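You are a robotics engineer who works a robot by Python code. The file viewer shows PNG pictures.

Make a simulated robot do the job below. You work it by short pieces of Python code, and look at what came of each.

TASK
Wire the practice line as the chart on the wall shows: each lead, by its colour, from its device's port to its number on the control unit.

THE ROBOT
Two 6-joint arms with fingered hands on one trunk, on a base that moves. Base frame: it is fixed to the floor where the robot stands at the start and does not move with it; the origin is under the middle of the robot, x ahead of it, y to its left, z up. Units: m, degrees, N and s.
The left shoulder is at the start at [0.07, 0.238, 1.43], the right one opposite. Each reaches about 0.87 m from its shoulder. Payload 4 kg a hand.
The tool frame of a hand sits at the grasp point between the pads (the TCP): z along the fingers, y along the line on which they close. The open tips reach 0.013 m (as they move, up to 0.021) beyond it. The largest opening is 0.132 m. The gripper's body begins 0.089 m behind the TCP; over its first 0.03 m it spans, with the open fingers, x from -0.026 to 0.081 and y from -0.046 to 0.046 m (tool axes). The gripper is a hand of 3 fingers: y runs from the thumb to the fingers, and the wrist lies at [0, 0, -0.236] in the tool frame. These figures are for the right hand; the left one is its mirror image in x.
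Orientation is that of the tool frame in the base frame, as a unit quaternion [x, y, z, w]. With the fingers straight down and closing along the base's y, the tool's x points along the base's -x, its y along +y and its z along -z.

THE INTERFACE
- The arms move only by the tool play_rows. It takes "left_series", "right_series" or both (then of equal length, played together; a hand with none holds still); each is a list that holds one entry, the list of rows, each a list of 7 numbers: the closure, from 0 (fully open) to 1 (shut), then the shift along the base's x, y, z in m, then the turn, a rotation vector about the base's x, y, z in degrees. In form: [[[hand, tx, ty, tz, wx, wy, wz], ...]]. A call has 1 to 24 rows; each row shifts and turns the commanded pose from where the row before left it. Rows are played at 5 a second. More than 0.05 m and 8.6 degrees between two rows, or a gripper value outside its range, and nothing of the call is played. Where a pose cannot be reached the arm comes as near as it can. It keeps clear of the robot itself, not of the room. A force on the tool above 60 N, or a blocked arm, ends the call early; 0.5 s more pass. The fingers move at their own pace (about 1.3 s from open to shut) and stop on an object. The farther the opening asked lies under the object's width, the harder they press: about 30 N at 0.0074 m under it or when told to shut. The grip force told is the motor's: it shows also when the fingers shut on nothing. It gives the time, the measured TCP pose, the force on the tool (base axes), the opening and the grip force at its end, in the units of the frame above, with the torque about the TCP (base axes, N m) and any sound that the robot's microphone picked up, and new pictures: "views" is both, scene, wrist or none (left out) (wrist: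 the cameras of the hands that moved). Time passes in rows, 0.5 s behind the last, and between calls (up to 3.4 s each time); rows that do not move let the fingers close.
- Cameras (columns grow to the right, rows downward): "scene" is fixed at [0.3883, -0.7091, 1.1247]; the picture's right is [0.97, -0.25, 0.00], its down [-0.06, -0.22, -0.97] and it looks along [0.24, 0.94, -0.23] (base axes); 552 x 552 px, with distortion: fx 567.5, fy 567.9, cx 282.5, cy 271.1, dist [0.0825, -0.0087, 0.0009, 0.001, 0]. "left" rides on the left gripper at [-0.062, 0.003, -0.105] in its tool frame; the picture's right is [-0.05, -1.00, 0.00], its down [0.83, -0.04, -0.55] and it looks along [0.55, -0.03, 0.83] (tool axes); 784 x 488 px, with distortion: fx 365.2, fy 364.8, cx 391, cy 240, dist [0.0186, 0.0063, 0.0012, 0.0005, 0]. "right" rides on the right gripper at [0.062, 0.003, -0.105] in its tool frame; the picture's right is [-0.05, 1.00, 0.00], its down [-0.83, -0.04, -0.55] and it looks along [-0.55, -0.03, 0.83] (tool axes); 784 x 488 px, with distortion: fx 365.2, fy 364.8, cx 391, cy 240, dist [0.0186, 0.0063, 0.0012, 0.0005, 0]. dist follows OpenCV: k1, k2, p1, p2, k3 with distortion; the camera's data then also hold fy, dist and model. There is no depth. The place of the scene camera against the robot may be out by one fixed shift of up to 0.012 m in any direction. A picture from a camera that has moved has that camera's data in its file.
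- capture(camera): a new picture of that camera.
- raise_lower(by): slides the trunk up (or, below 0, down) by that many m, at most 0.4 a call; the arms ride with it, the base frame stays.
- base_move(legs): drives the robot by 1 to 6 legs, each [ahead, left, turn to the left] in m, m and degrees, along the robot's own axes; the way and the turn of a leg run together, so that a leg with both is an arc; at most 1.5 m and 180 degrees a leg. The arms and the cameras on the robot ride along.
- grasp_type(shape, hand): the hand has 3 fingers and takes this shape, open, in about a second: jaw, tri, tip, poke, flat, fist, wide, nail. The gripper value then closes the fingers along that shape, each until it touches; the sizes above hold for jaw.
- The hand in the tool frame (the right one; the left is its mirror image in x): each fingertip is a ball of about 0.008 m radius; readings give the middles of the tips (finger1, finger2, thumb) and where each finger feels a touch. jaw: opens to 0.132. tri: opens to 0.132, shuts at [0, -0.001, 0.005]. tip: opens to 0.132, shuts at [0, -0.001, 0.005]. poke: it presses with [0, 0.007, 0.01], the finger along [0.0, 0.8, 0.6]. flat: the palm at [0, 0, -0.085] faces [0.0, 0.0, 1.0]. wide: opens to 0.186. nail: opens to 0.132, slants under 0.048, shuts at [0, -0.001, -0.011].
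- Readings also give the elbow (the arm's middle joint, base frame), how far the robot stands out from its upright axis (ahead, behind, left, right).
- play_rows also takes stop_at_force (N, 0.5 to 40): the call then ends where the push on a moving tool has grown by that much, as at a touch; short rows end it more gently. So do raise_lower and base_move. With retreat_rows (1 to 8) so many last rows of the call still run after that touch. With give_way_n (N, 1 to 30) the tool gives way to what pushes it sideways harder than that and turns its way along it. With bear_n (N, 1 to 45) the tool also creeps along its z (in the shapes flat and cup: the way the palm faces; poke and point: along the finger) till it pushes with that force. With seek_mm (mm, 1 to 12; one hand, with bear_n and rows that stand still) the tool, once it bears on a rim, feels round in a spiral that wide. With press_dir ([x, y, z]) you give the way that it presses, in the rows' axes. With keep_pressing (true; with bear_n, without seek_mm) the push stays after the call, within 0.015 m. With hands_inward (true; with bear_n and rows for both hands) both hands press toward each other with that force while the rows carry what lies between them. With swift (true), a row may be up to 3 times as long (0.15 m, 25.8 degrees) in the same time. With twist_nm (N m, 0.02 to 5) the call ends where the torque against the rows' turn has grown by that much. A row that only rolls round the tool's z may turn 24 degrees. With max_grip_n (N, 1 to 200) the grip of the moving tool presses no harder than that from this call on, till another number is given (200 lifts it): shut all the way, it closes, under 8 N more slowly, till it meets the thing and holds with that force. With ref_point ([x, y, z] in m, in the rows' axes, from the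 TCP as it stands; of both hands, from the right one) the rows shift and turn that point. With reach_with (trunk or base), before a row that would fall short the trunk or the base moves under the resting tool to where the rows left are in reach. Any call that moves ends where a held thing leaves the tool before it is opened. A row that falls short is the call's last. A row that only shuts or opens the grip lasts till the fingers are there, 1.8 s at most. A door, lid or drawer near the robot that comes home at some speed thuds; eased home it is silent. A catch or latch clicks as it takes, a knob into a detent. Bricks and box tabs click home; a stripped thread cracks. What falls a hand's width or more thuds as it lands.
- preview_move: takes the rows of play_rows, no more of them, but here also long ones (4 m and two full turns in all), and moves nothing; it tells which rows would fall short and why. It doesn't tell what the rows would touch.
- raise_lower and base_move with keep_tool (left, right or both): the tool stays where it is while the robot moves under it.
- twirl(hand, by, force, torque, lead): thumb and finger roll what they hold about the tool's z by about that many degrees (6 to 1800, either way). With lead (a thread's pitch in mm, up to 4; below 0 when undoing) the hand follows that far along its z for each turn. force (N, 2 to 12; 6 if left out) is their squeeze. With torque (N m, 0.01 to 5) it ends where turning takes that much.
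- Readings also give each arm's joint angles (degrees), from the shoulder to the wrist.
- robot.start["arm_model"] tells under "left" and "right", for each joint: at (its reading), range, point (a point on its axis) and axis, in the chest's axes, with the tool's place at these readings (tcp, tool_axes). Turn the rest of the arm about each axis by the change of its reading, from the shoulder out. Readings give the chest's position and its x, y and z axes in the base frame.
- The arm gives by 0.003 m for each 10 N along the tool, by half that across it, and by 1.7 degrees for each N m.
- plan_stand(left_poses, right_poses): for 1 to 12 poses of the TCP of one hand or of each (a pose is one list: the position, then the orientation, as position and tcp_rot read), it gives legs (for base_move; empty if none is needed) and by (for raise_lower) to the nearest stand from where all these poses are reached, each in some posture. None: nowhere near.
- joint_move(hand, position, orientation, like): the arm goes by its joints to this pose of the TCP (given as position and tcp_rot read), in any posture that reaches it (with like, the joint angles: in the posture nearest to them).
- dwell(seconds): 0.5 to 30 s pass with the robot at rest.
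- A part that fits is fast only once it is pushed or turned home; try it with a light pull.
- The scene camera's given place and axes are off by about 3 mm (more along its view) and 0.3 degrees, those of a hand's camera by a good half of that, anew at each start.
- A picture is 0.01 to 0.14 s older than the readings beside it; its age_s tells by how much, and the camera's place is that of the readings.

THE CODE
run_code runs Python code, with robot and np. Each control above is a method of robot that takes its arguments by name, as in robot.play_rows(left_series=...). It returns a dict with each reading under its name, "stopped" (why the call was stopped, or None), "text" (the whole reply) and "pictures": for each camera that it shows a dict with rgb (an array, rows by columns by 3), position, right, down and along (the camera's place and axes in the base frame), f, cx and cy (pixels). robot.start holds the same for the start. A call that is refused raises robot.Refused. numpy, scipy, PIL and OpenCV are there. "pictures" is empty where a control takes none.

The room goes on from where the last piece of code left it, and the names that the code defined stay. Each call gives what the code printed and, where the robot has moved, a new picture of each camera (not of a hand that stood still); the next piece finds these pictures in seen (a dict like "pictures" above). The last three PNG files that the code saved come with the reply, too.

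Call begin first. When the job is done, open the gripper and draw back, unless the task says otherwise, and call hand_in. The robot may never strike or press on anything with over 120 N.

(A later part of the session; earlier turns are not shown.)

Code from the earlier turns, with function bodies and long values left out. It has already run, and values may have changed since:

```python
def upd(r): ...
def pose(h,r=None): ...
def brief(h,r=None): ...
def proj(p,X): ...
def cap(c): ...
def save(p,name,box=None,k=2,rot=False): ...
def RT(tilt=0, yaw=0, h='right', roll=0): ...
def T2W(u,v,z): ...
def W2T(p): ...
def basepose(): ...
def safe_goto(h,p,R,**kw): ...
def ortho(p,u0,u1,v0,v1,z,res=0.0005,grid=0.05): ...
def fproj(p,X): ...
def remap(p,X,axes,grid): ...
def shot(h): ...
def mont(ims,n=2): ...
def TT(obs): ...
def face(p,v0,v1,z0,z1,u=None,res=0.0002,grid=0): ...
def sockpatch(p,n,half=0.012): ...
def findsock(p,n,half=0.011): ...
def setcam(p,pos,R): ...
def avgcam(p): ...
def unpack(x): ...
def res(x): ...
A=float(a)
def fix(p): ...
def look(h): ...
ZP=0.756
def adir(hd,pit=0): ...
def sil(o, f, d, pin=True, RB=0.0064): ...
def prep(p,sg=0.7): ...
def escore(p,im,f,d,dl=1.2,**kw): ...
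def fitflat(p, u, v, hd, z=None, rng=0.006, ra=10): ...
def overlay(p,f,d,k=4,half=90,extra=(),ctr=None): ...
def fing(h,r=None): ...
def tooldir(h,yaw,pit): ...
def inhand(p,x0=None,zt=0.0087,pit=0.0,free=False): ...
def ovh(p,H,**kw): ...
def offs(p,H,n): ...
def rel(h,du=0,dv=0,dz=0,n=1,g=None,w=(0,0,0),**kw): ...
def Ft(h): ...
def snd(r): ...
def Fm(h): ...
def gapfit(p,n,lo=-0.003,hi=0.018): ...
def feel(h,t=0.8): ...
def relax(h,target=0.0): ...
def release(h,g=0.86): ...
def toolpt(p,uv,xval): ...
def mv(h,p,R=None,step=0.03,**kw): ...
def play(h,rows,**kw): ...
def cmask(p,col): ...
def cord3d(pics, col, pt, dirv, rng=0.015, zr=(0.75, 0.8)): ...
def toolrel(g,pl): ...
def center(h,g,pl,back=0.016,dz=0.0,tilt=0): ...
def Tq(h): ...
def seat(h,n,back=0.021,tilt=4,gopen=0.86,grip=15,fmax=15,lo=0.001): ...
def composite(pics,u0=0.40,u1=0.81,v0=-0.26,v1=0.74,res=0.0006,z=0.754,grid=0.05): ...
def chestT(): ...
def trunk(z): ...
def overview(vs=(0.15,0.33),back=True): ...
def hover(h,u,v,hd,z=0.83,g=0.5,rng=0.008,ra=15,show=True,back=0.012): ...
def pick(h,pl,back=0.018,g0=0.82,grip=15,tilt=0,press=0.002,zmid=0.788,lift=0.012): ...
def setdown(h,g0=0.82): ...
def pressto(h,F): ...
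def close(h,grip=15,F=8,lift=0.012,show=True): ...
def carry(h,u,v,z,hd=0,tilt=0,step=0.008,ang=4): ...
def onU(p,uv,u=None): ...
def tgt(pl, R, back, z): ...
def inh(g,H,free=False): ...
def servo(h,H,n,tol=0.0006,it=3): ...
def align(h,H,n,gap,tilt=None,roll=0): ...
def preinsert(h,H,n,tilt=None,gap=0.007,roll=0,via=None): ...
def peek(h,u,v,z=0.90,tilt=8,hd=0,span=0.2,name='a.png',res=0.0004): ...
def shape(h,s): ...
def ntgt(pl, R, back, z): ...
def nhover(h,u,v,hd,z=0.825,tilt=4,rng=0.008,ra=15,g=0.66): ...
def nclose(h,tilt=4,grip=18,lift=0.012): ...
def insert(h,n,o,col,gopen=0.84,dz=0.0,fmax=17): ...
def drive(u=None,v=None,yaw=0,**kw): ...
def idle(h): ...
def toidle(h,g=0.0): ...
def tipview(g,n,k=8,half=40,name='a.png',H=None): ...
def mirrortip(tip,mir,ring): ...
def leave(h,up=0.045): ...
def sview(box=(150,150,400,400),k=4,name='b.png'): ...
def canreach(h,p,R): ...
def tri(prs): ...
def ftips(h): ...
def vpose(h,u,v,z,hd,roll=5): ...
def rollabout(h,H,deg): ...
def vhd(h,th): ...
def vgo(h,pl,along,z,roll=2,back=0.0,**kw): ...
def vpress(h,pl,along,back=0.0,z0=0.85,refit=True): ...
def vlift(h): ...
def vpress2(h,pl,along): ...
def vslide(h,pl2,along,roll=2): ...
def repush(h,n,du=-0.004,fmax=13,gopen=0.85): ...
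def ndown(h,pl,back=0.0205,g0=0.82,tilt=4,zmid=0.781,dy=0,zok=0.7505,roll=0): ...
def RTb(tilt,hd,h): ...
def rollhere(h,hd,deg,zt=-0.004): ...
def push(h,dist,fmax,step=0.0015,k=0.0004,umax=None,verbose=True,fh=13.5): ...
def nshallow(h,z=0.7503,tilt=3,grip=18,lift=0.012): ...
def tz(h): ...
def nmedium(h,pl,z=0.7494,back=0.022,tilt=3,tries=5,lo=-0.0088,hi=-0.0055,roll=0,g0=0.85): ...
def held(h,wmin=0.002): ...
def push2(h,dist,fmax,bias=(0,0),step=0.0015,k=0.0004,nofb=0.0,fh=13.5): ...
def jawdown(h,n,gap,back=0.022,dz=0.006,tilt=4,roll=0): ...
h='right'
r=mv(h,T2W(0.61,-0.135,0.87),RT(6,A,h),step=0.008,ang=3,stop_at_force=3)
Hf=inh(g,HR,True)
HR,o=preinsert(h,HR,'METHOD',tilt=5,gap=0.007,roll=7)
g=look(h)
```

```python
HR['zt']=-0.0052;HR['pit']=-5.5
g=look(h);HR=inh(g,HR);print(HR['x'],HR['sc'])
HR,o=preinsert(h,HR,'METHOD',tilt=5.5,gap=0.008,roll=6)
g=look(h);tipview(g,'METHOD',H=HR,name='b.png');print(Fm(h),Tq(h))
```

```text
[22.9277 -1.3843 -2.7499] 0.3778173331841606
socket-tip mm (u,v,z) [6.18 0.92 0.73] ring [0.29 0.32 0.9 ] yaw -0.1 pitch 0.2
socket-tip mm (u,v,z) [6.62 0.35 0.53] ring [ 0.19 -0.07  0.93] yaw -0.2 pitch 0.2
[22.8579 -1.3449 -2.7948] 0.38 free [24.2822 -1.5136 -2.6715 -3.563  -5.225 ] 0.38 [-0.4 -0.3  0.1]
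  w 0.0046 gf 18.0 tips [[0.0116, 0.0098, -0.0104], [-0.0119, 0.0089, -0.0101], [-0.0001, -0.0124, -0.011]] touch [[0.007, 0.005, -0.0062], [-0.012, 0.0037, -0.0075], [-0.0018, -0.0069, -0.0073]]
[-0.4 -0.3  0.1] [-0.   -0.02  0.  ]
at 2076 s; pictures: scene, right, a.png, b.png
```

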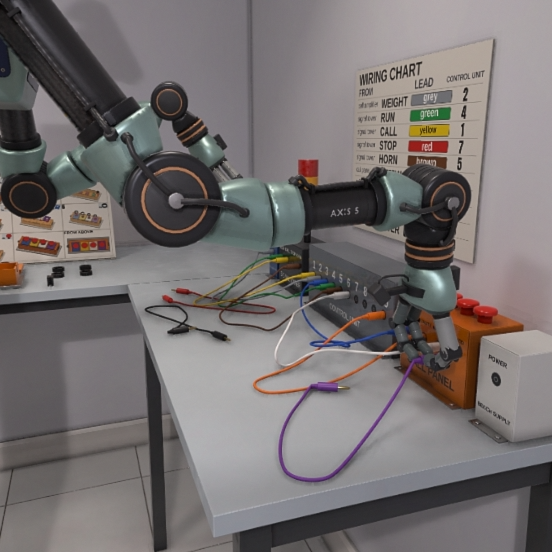

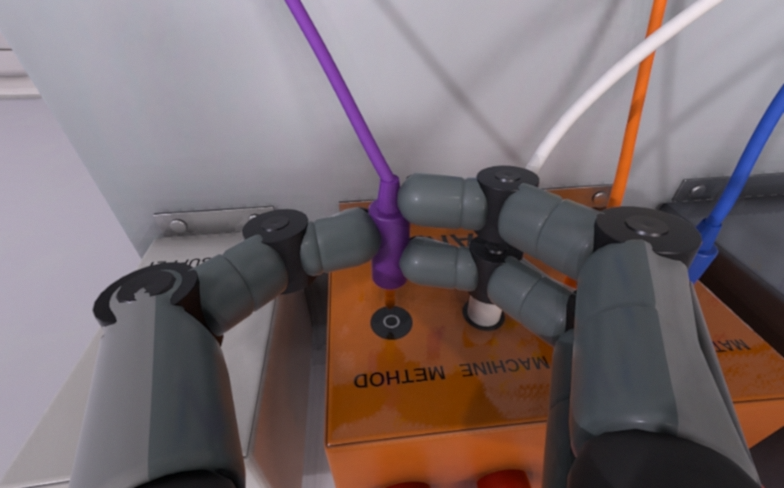

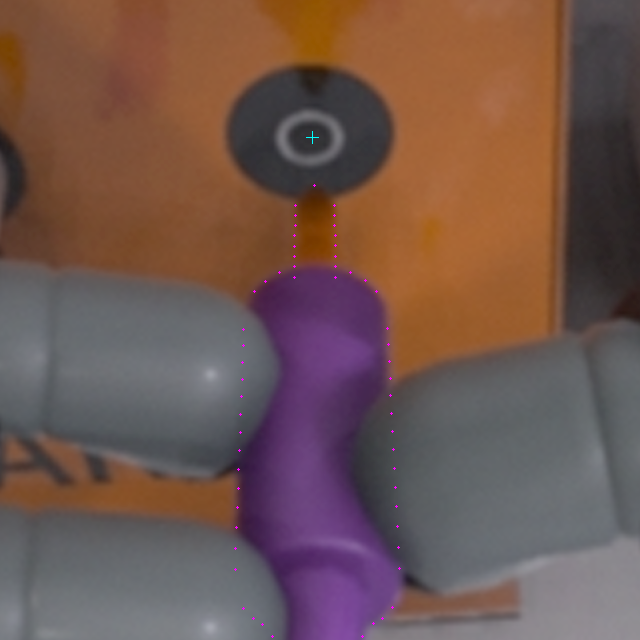

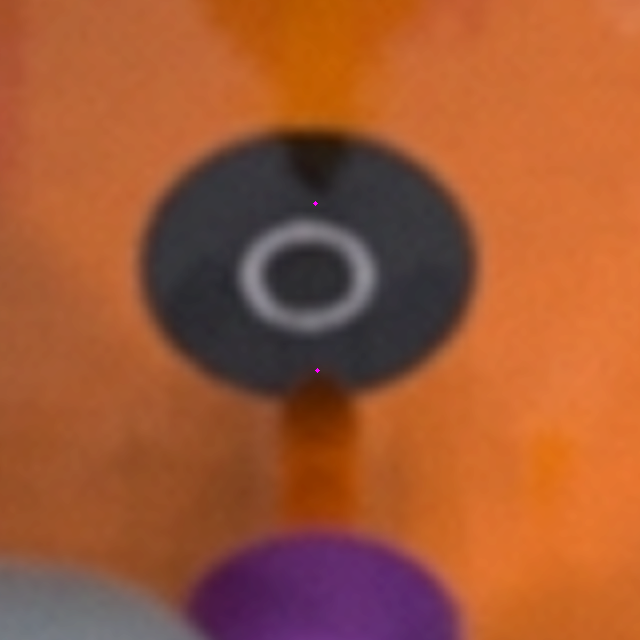

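```python
o=mirrortip((318,373),(316,195),(307,275))
rel(h,0,o[1],0)
ok=insert(h,'METHOD',o,'purple',gopen=0.86,dz=o[2]*0.5,fmax=22);print(ok)
```

```text
socket-tip [7.05 0.45 0.45]
   755.3:-0,0,-0 756.3:-0,-0,-0 757.7:-0,0,-0 758.3:-0,-0,-0 760.9:-0,0,-0 763.5:-2,0,0 T [-0.03  0.   -0.01]
HEARD snap
   763.1:-3,1,-0 765.7:-4,1,0 766.3:-3,0,0 768.3:-3,0,-1 768.7:-4,1,-0 769.8:-6,0,0 770.0:-7,0,1 770.4:-9,0,0 770.8:-11,-0,1 774.6:-9,-0,1 SNAP 774.6:-9,1,0 774.9:-11,-0,1 775.0:-13,0,0 775.1:-16,1,1 T [-0.   -0.15 -0.02]
final gap [-0.6542  1.4088 -0.3981] 0.48
True
at 2100 s; pictures: scene, right, a.png
```

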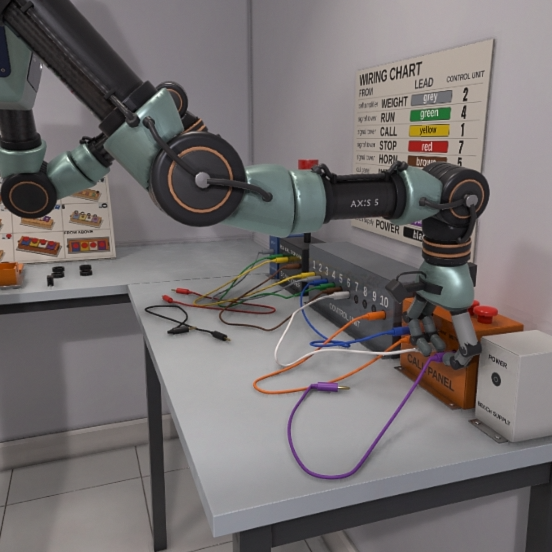

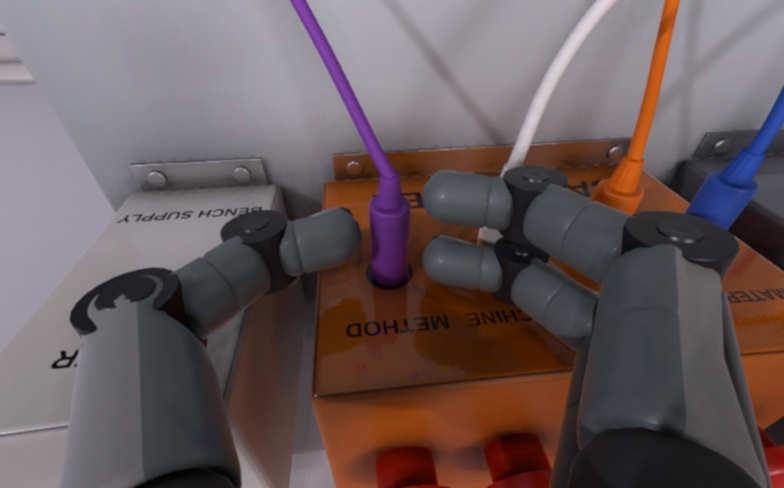

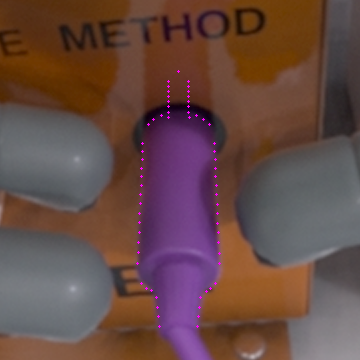

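```python
leave(h);rel(h,du=-0.05,dz=0.03,n=3)
drive(u=0.10,v=0.19)
mv(h,T2W(0.60,-0.04,0.86),RT(4,A-30,h),g=0.66);upd(robot.dwell(seconds=0.6))
g=look(h);save(ortho(g,0.50,0.76,-0.2,0.1,ZP),'b.png',k=1.5)
```

```text
base [0.0965 0.1927] 0.3 None
at 2107 s; pictures: scene, right, left, b.png
```

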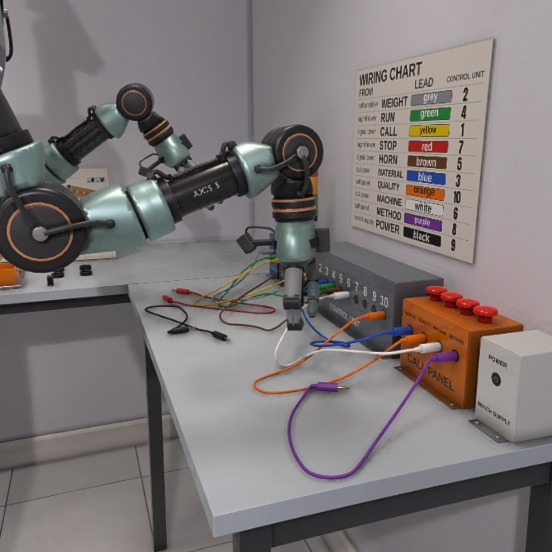

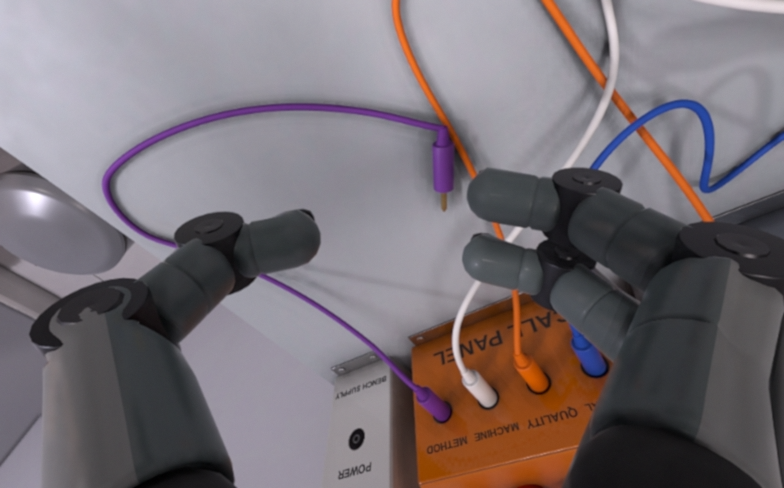

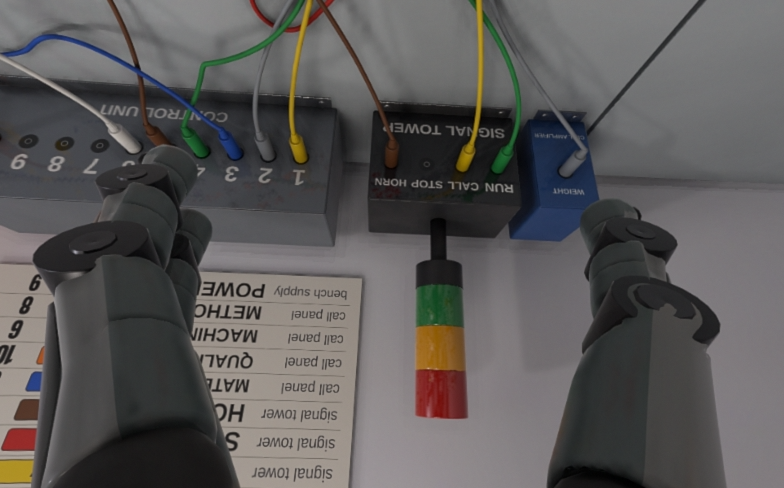

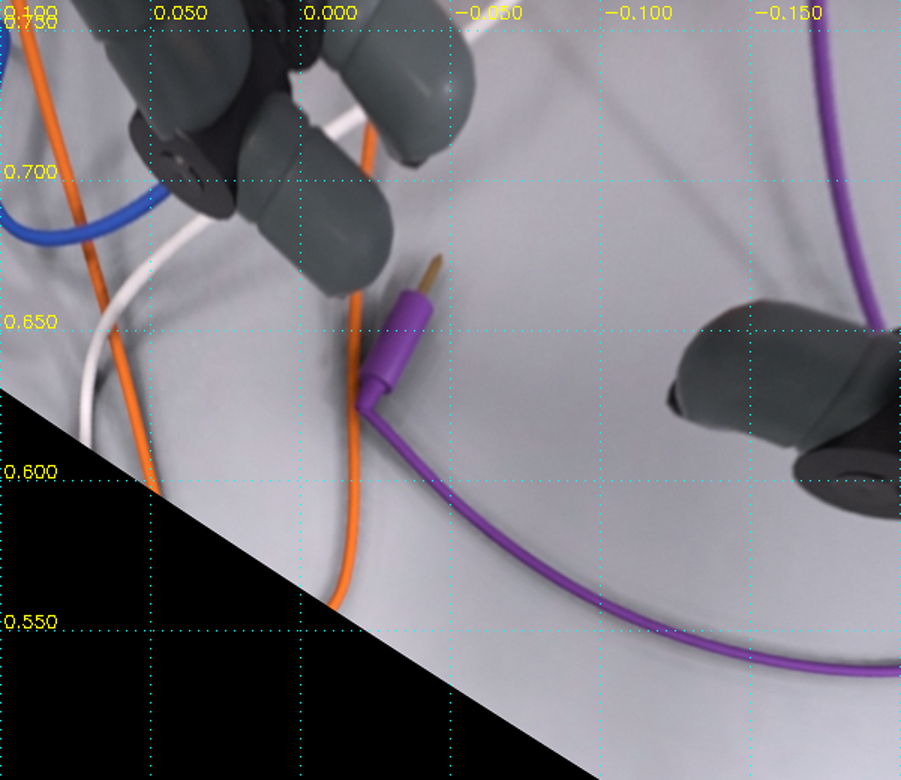

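```python
shape('right','jaw');toidle('right')
OV=overview(vs=(0.19,0.33));save(composite(OV),'b.png',k=1)
```

```text
base [0.087  0.1884] 0.5 None
base [0.0809 0.33  ] 0.3 None
at 2122 s; pictures: scene, right, left, b.png
```

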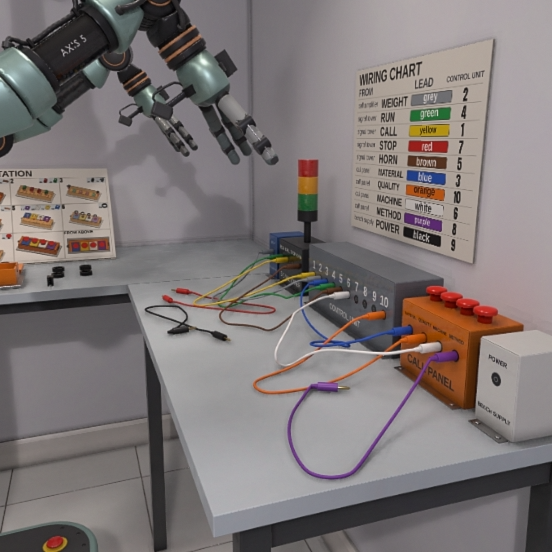

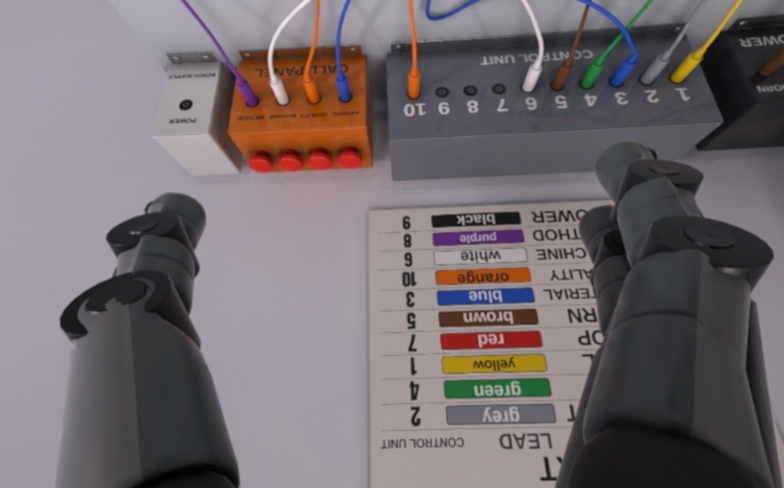

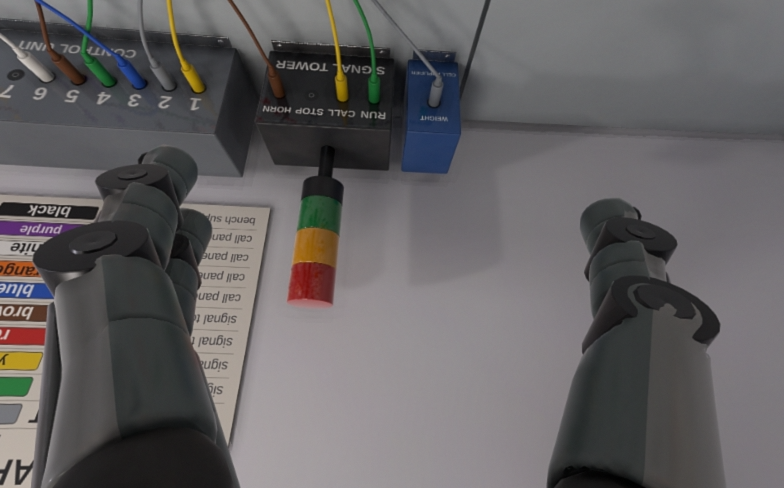

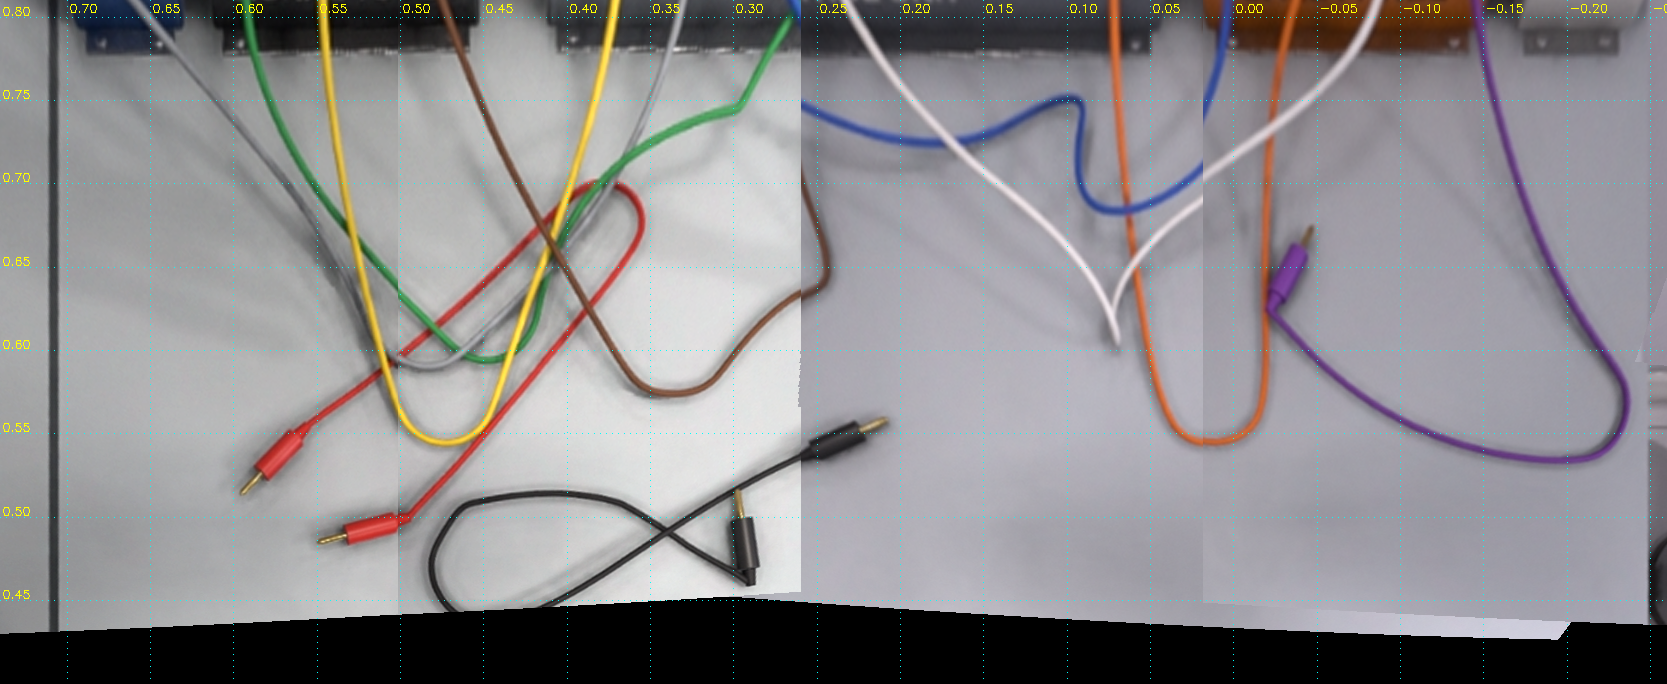

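```python
trunk(1.33);h='left'
mv(h,T2W(0.53,0.575,0.93),RT(4,A+60,h),g=0.66)
g,pl=nhover(h,0.535,0.573,137);brief(h)
```

```text
Traceback (most recent call last):
  File "code210", line 2, in <module>
    mv(h,T2W(0.53,0.575,0.93),RT(4,A+60,h),g=0.66)
    ~~^^^^^^^^^^^^^^^^^^^^^^^^^^^^^^^^^^^^^^^^^^^^
  File "code35", line 6, in mv
    if not t.startswith('every row'): raise RuntimeError(t[:500])
                                      ^^^^^^^^^^^^^^^^^^^^^^^^^^^
RuntimeError: left hand would fall short: row 5, 6 (row 5: joint 5 at its end (1 is at the shoulder); short by 0.004 m and 5.0 degrees; the last pose is in reach with the trunk moved by 0.05 m; with reach_with the robot looks for a place from which the rows are in reach)
left fingertips at the last pose, as now bent (base frame): [[0.534, 0.583, 0.925], [0.544, 0.604, 0.927], [0.404, 0.655, 0.927]]
at 2123 s; pictures: scene, right, left
```

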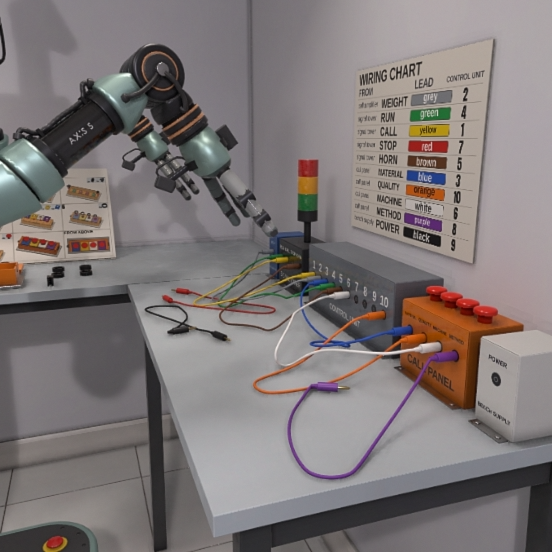

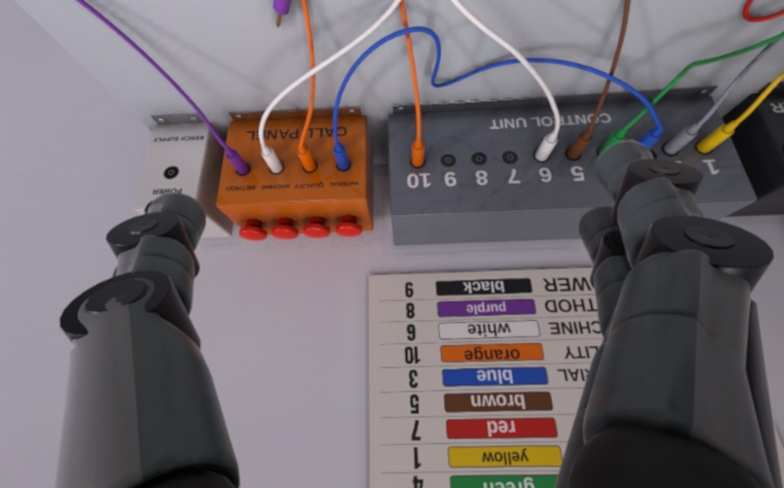

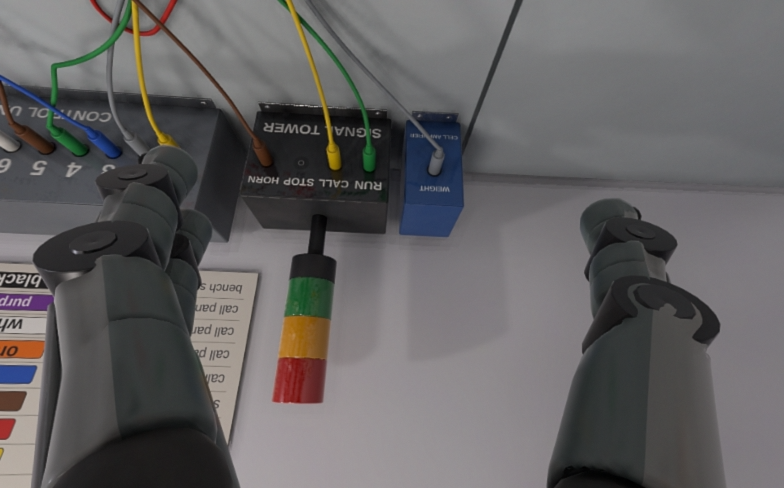

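```python
trunk(1.41);shape(h,'nail')
mv(h,T2W(0.53,0.575,0.91),RT(4,A+60,h),g=0.66)
g,pl=nhover(h,0.535,0.573,137,tilt=3);brief(h)
```

```text
plug [  0.5353   0.5739 135.8406   0.5272]
left t 2132.1 p [0.4832 0.618  0.8163] rpy [179.8  -2.5 142.6] F [0.2, 0.3, -0.1] w 0.0429 gf 0.0 J [10.1, -1.3, 0.0, 76.6, -3.2, -88.4, 47.0] stop None
at 2132 s; pictures: scene, right, left, a.png
```

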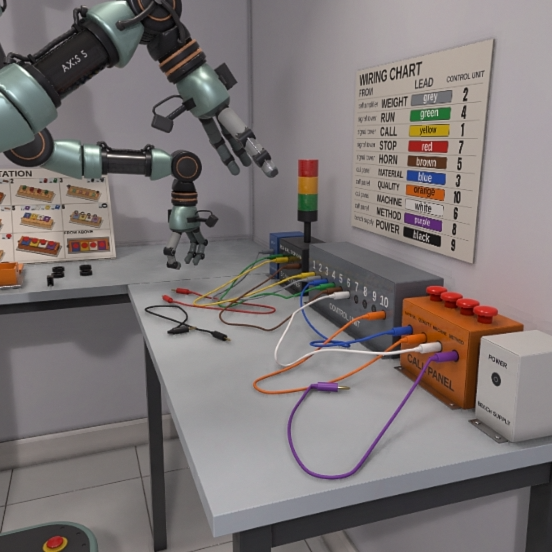

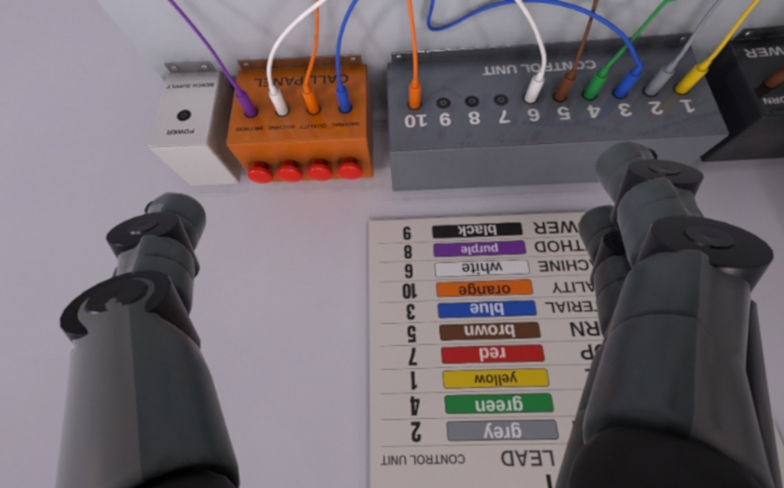

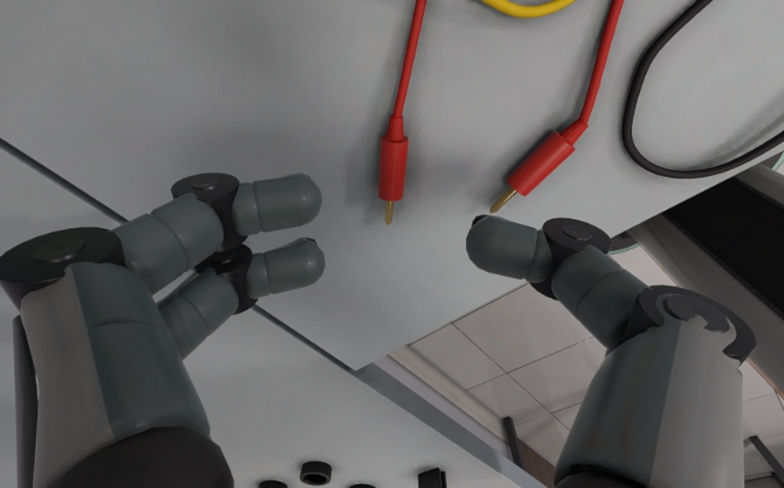

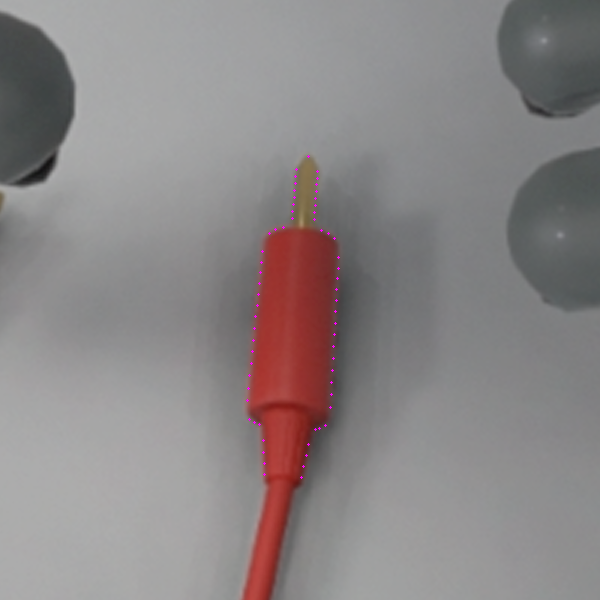

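```python
pl=ndown(h,pl,back=0.021,tilt=3)
HL=nclose(h,3);print(tz(h))
```

```text
mid front 19.7 lat@tcp 0.1 z 17.8 yaw 0.0 0.51
touch stop stopped in row 13 
down z 0.7474 front 21.7 lat@tcp -0.9 z -7.5 yaw 0.2 [0.4 0.1 2.2] [ 0.   -0.08  0.02] 0.46
press 4.0 [ 0.4 -0.1  0.4] zt -0.0093 gf 12.7
  w 0.0069 gf 12.8 tips [[-0.012, 0.0118, -0.0117], [0.0117, 0.0097, -0.0109], [-0.0001, -0.0127, -0.0129]] touch [[-0.008, 0.0061, -0.0118], [0.0113, 0.0034, -0.0109], [0.0014, -0.0073, -0.0123]]
inhand [21.9171 -3.7199 -5.3238] 0.45 free [23.6499 -3.8827 -5.2745 -6.4527 -1.2697] 0.45
-0.011666666666666665
at 2146 s; pictures: scene, left, a.png
```

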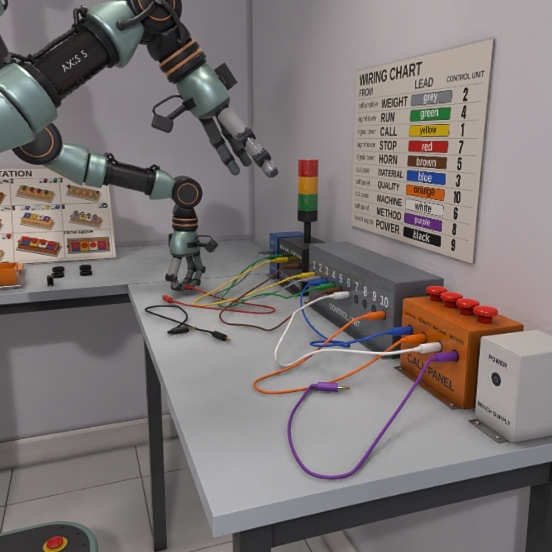

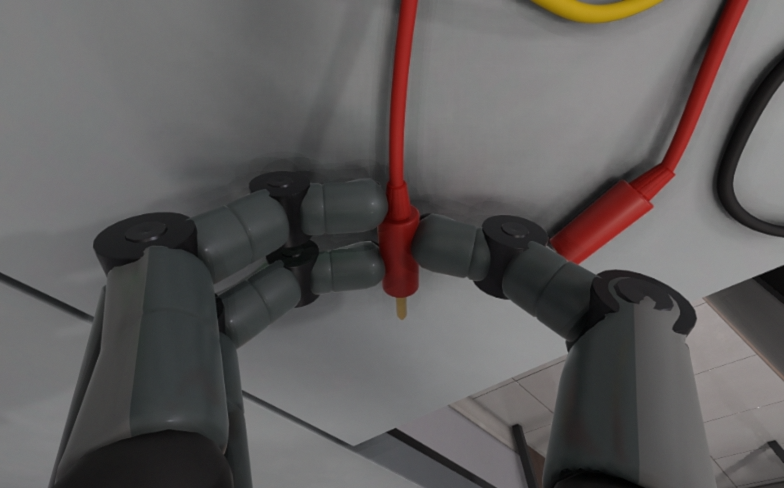

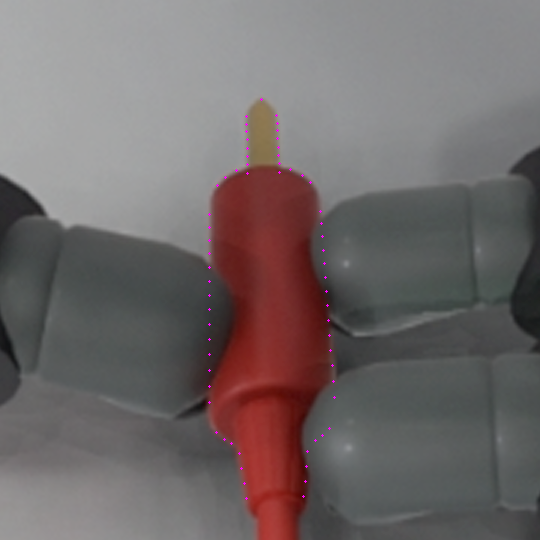

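```python
r=mv(h,T2W(0.50,0.66,0.79),RT(4,A+125,h),step=0.006,ang=3,stop_at_force=3);held(h);print(Ft(h))
sview(box=(110,230,350,350),k=4,name='a.png')
r=mv(h,T2W(0.49,0.76,0.83),RT(4,A+105,h),step=0.006,ang=3,stop_at_force=3);held(h);print(Ft(h))
sview(box=(110,230,350,350),k=4)
```

```text
[0.6 0.2 0.1]
[ 0.9  0.1 -0.5]
at 2156 s; pictures: scene, left, a.png, b.png
```

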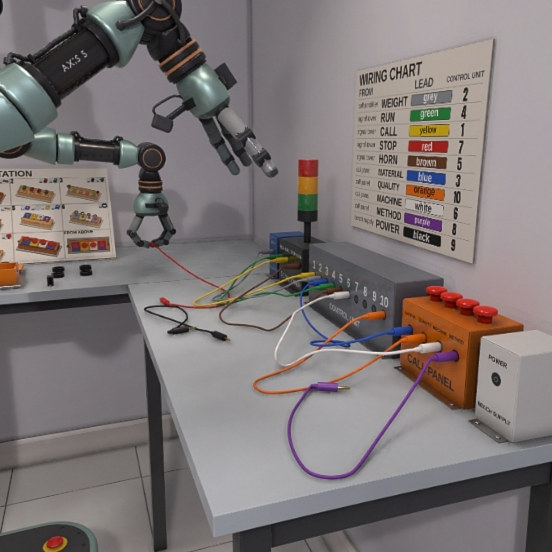

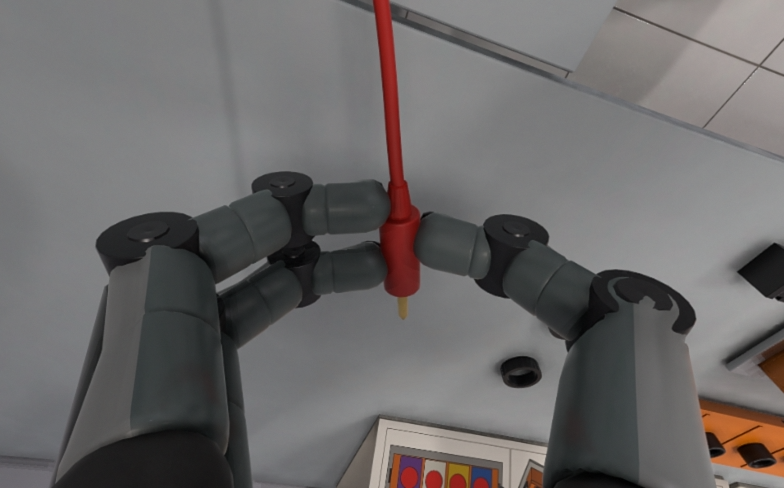

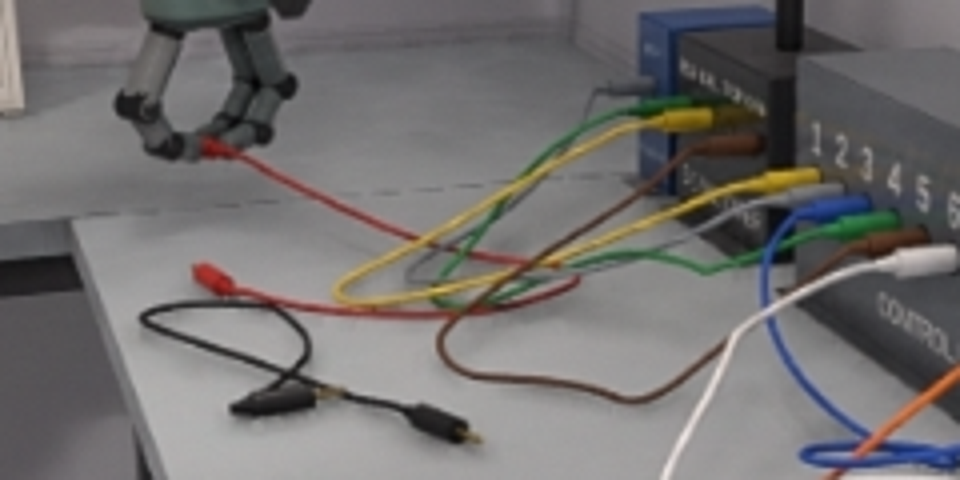

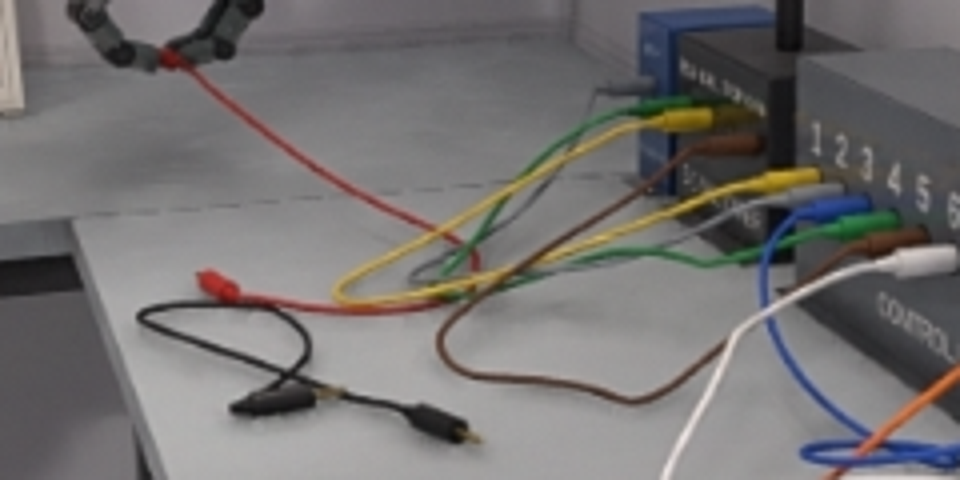

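```python
c=chestT();print(c)
for p_,R_ in [(T2W(0.56,0.16,0.98),RT(25,A+70,'right')),(T2W(0.58,0.15,0.97),RT(20,A+70,'right')),(T2W(0.58,0.12,1.0),RT(25,A+70,'right'))]:
    ok,t=canreach('right',p_,R_);print(ok,t)
    if ok: mv('right',p_,R_);break
upd(robot.dwell(seconds=0.5));g=look('right')
q=proj(g,T2W(0.59,0.48,0.76));print(q)
x0,y0=int(q[0])-90,max(0,int(q[1])-60);save(g,'a.png',box=(x0,y0,x0+180,y0+120),k=6,rot=True)
sview(box=(180,260,280,320),k=10)
```

```text
[0.08   0.3312 1.4102]
True every row is in reach
right fingertips at the last pose, as now bent (base frame): [[0.467, 0.223, 0.971], [0.473, 0.245, 0.981], [0.614, 0.197, 0.976]]
[458.344  211.3181]
at 2160 s; pictures: scene, right, a.png, b.png
```

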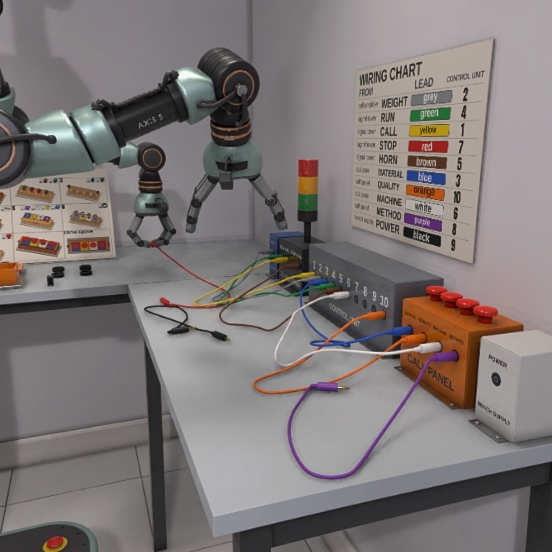

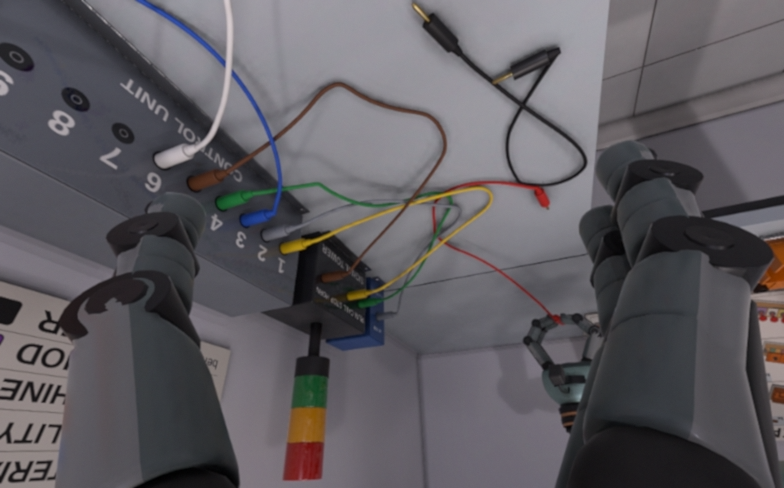

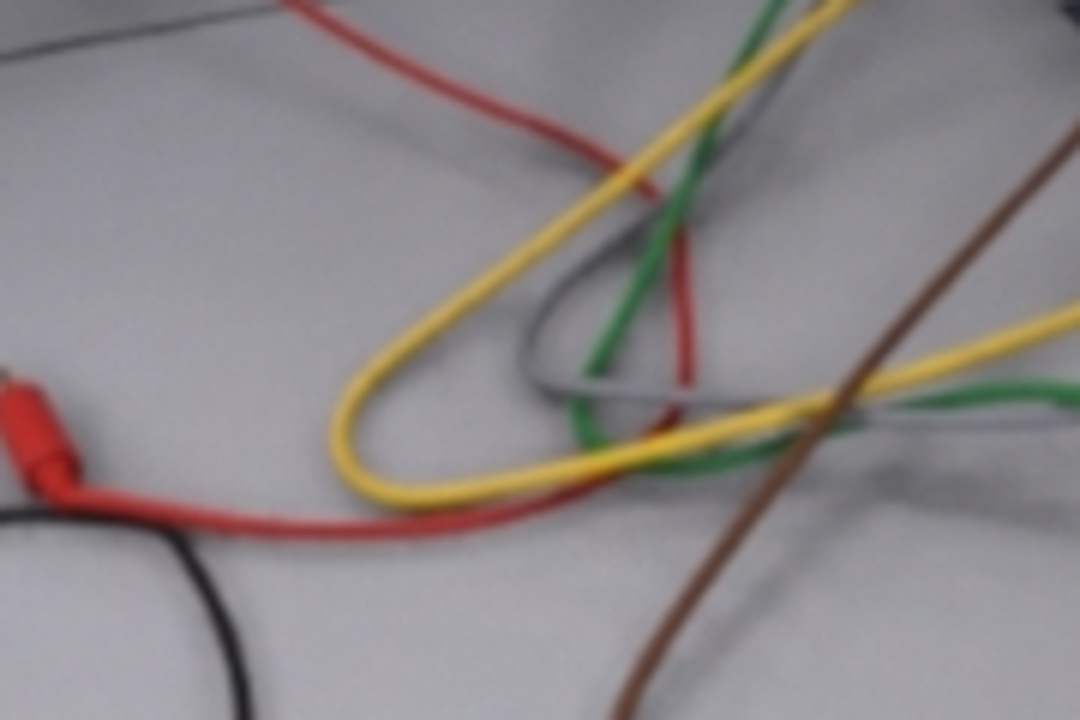

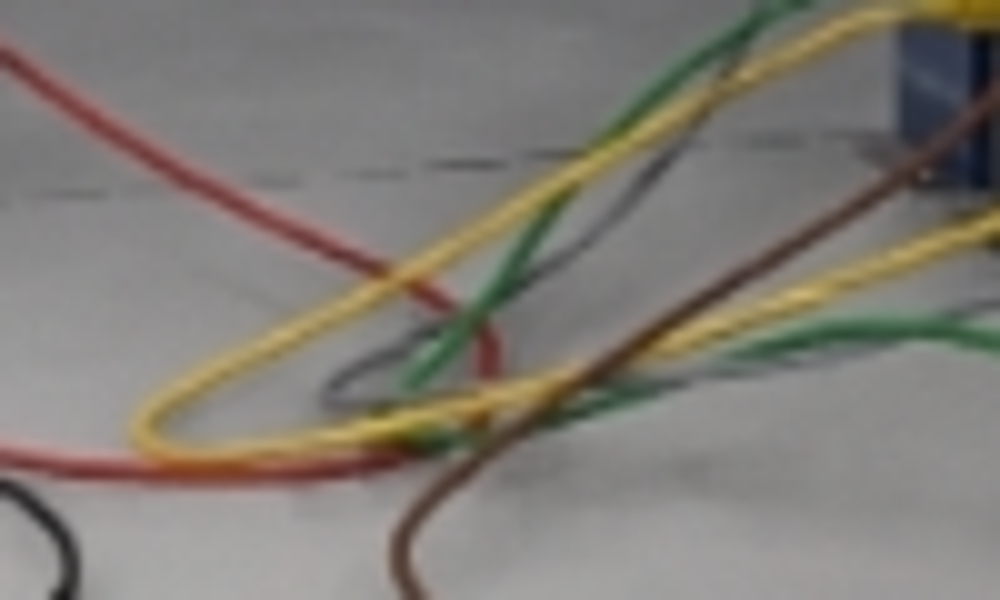

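```python
def rv(name='a.png',P=(0.57,0.50,0.77),w=130,hh=85,k=4):
    g=look('right');q=proj(g,T2W(*P));x0,y0=int(q[0])-w,max(0,int(q[1]-hh));save(g,name,box=(x0,y0,x0+2*w,y0+2*hh),k=k,rot=True)
r=mv(h,T2W(0.52,0.82,0.86),RT(8,A+98,h),step=0.005,ang=3,stop_at_force=3);held(h);print(Ft(h));rv('a.png')
r=mv(h,T2W(0.55,0.87,0.90),RT(14,A+92,h),step=0.005,ang=3,stop_at_force=3);held(h);print(Ft(h));rv('b.png')
```

```text
[0.  0.5 0.7]
[ 0.4  0.1 -0.5]
at 2166 s; pictures: scene, left, a.png, b.png
```

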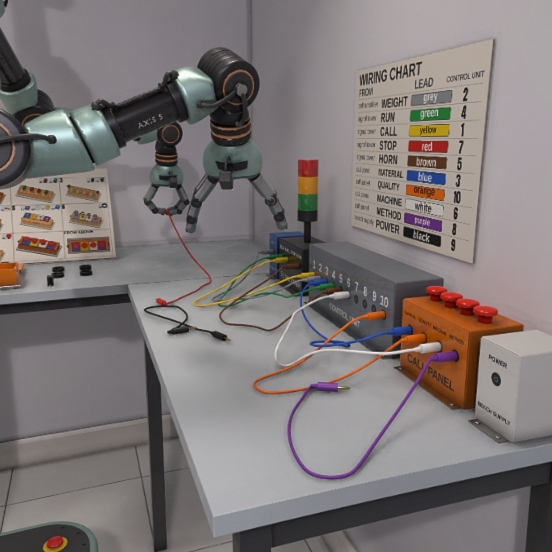

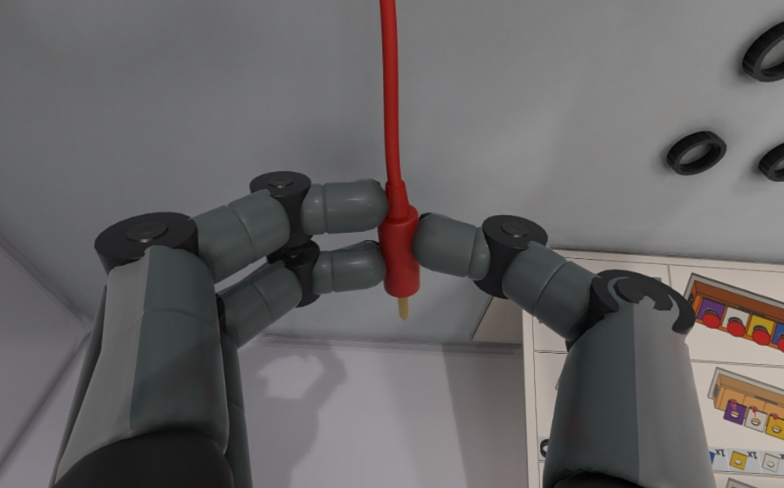

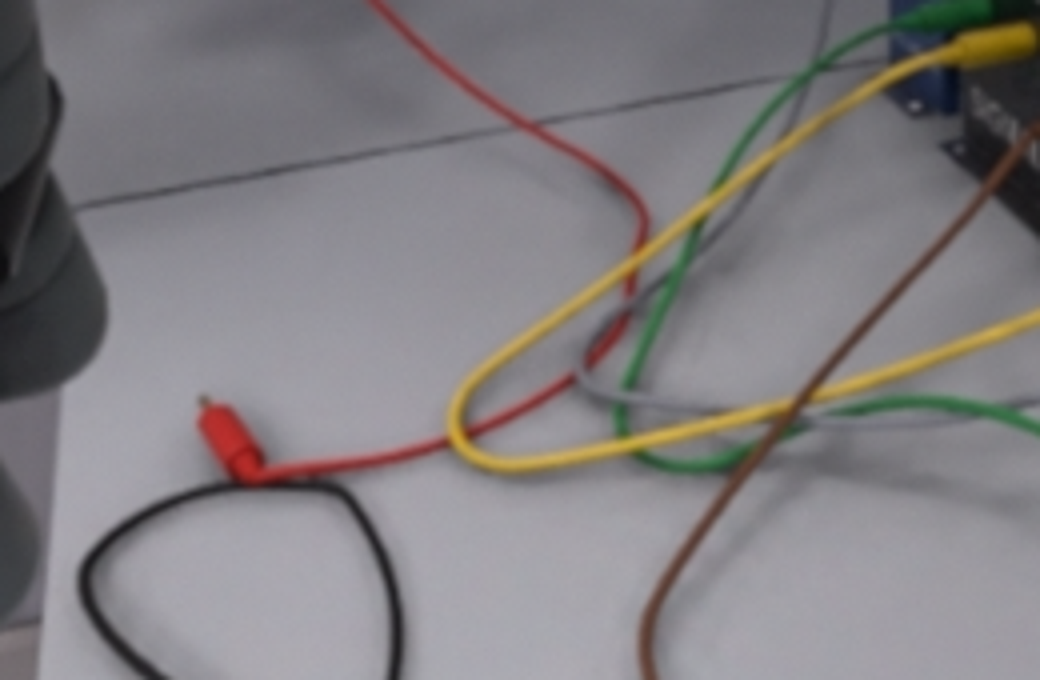

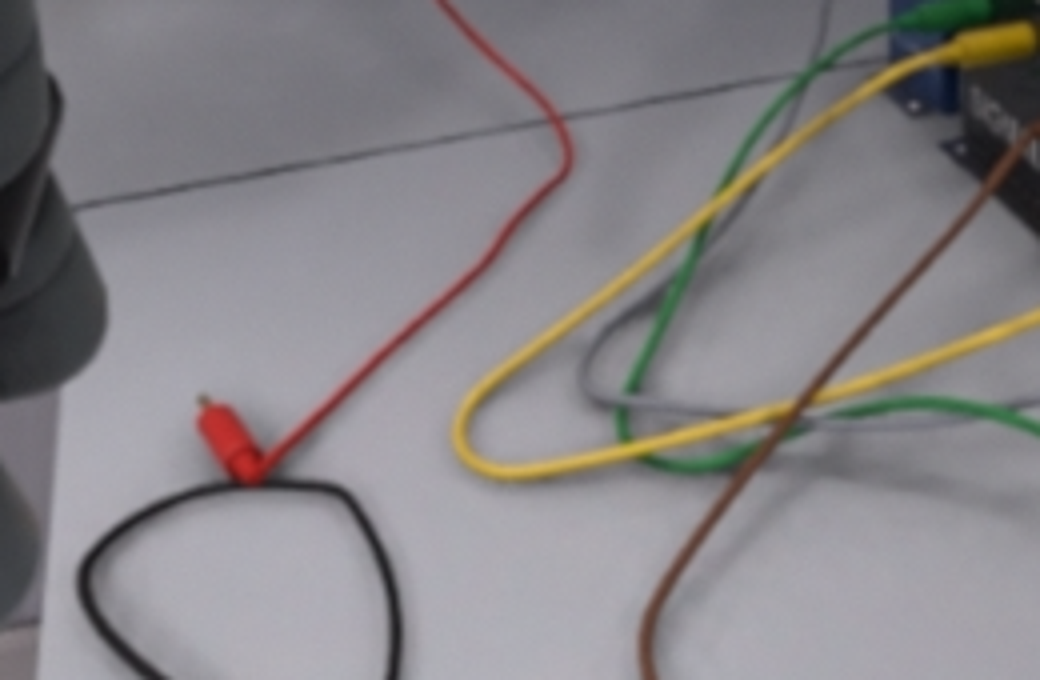

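```python
toidle('right')
r=mv(h,T2W(0.58,0.80,0.97),RT(15,A+50,h),step=0.008,ang=3,stop_at_force=3);held(h)
r=upd(robot.raise_lower(by=0.07,stop_at_force=4));held(h)
r=mv(h,T2W(0.62,0.73,1.12),RT(28,A+10,h),step=0.008,ang=3,stop_at_force=3);held(h);print(Ft(h))
sview(box=(100,60,350,350),k=3,name='a.png')
drive(u=0.01,stop_at_force=15);held(h)
r=mv(h,T2W(0.575,0.66,1.25),RT(48,A,h),step=0.008,ang=3,stop_at_force=3);held(h);print(Ft(h))
sview(box=(100,60,350,350),k=3)
```

```text
[ 0.4 -0.3 -0.1]
base [0.0091 0.3292] 0.4 None
[ 0.3 -0.2 -0.8]
at 2193 s; pictures: scene, right, left, a.png, b.png
```

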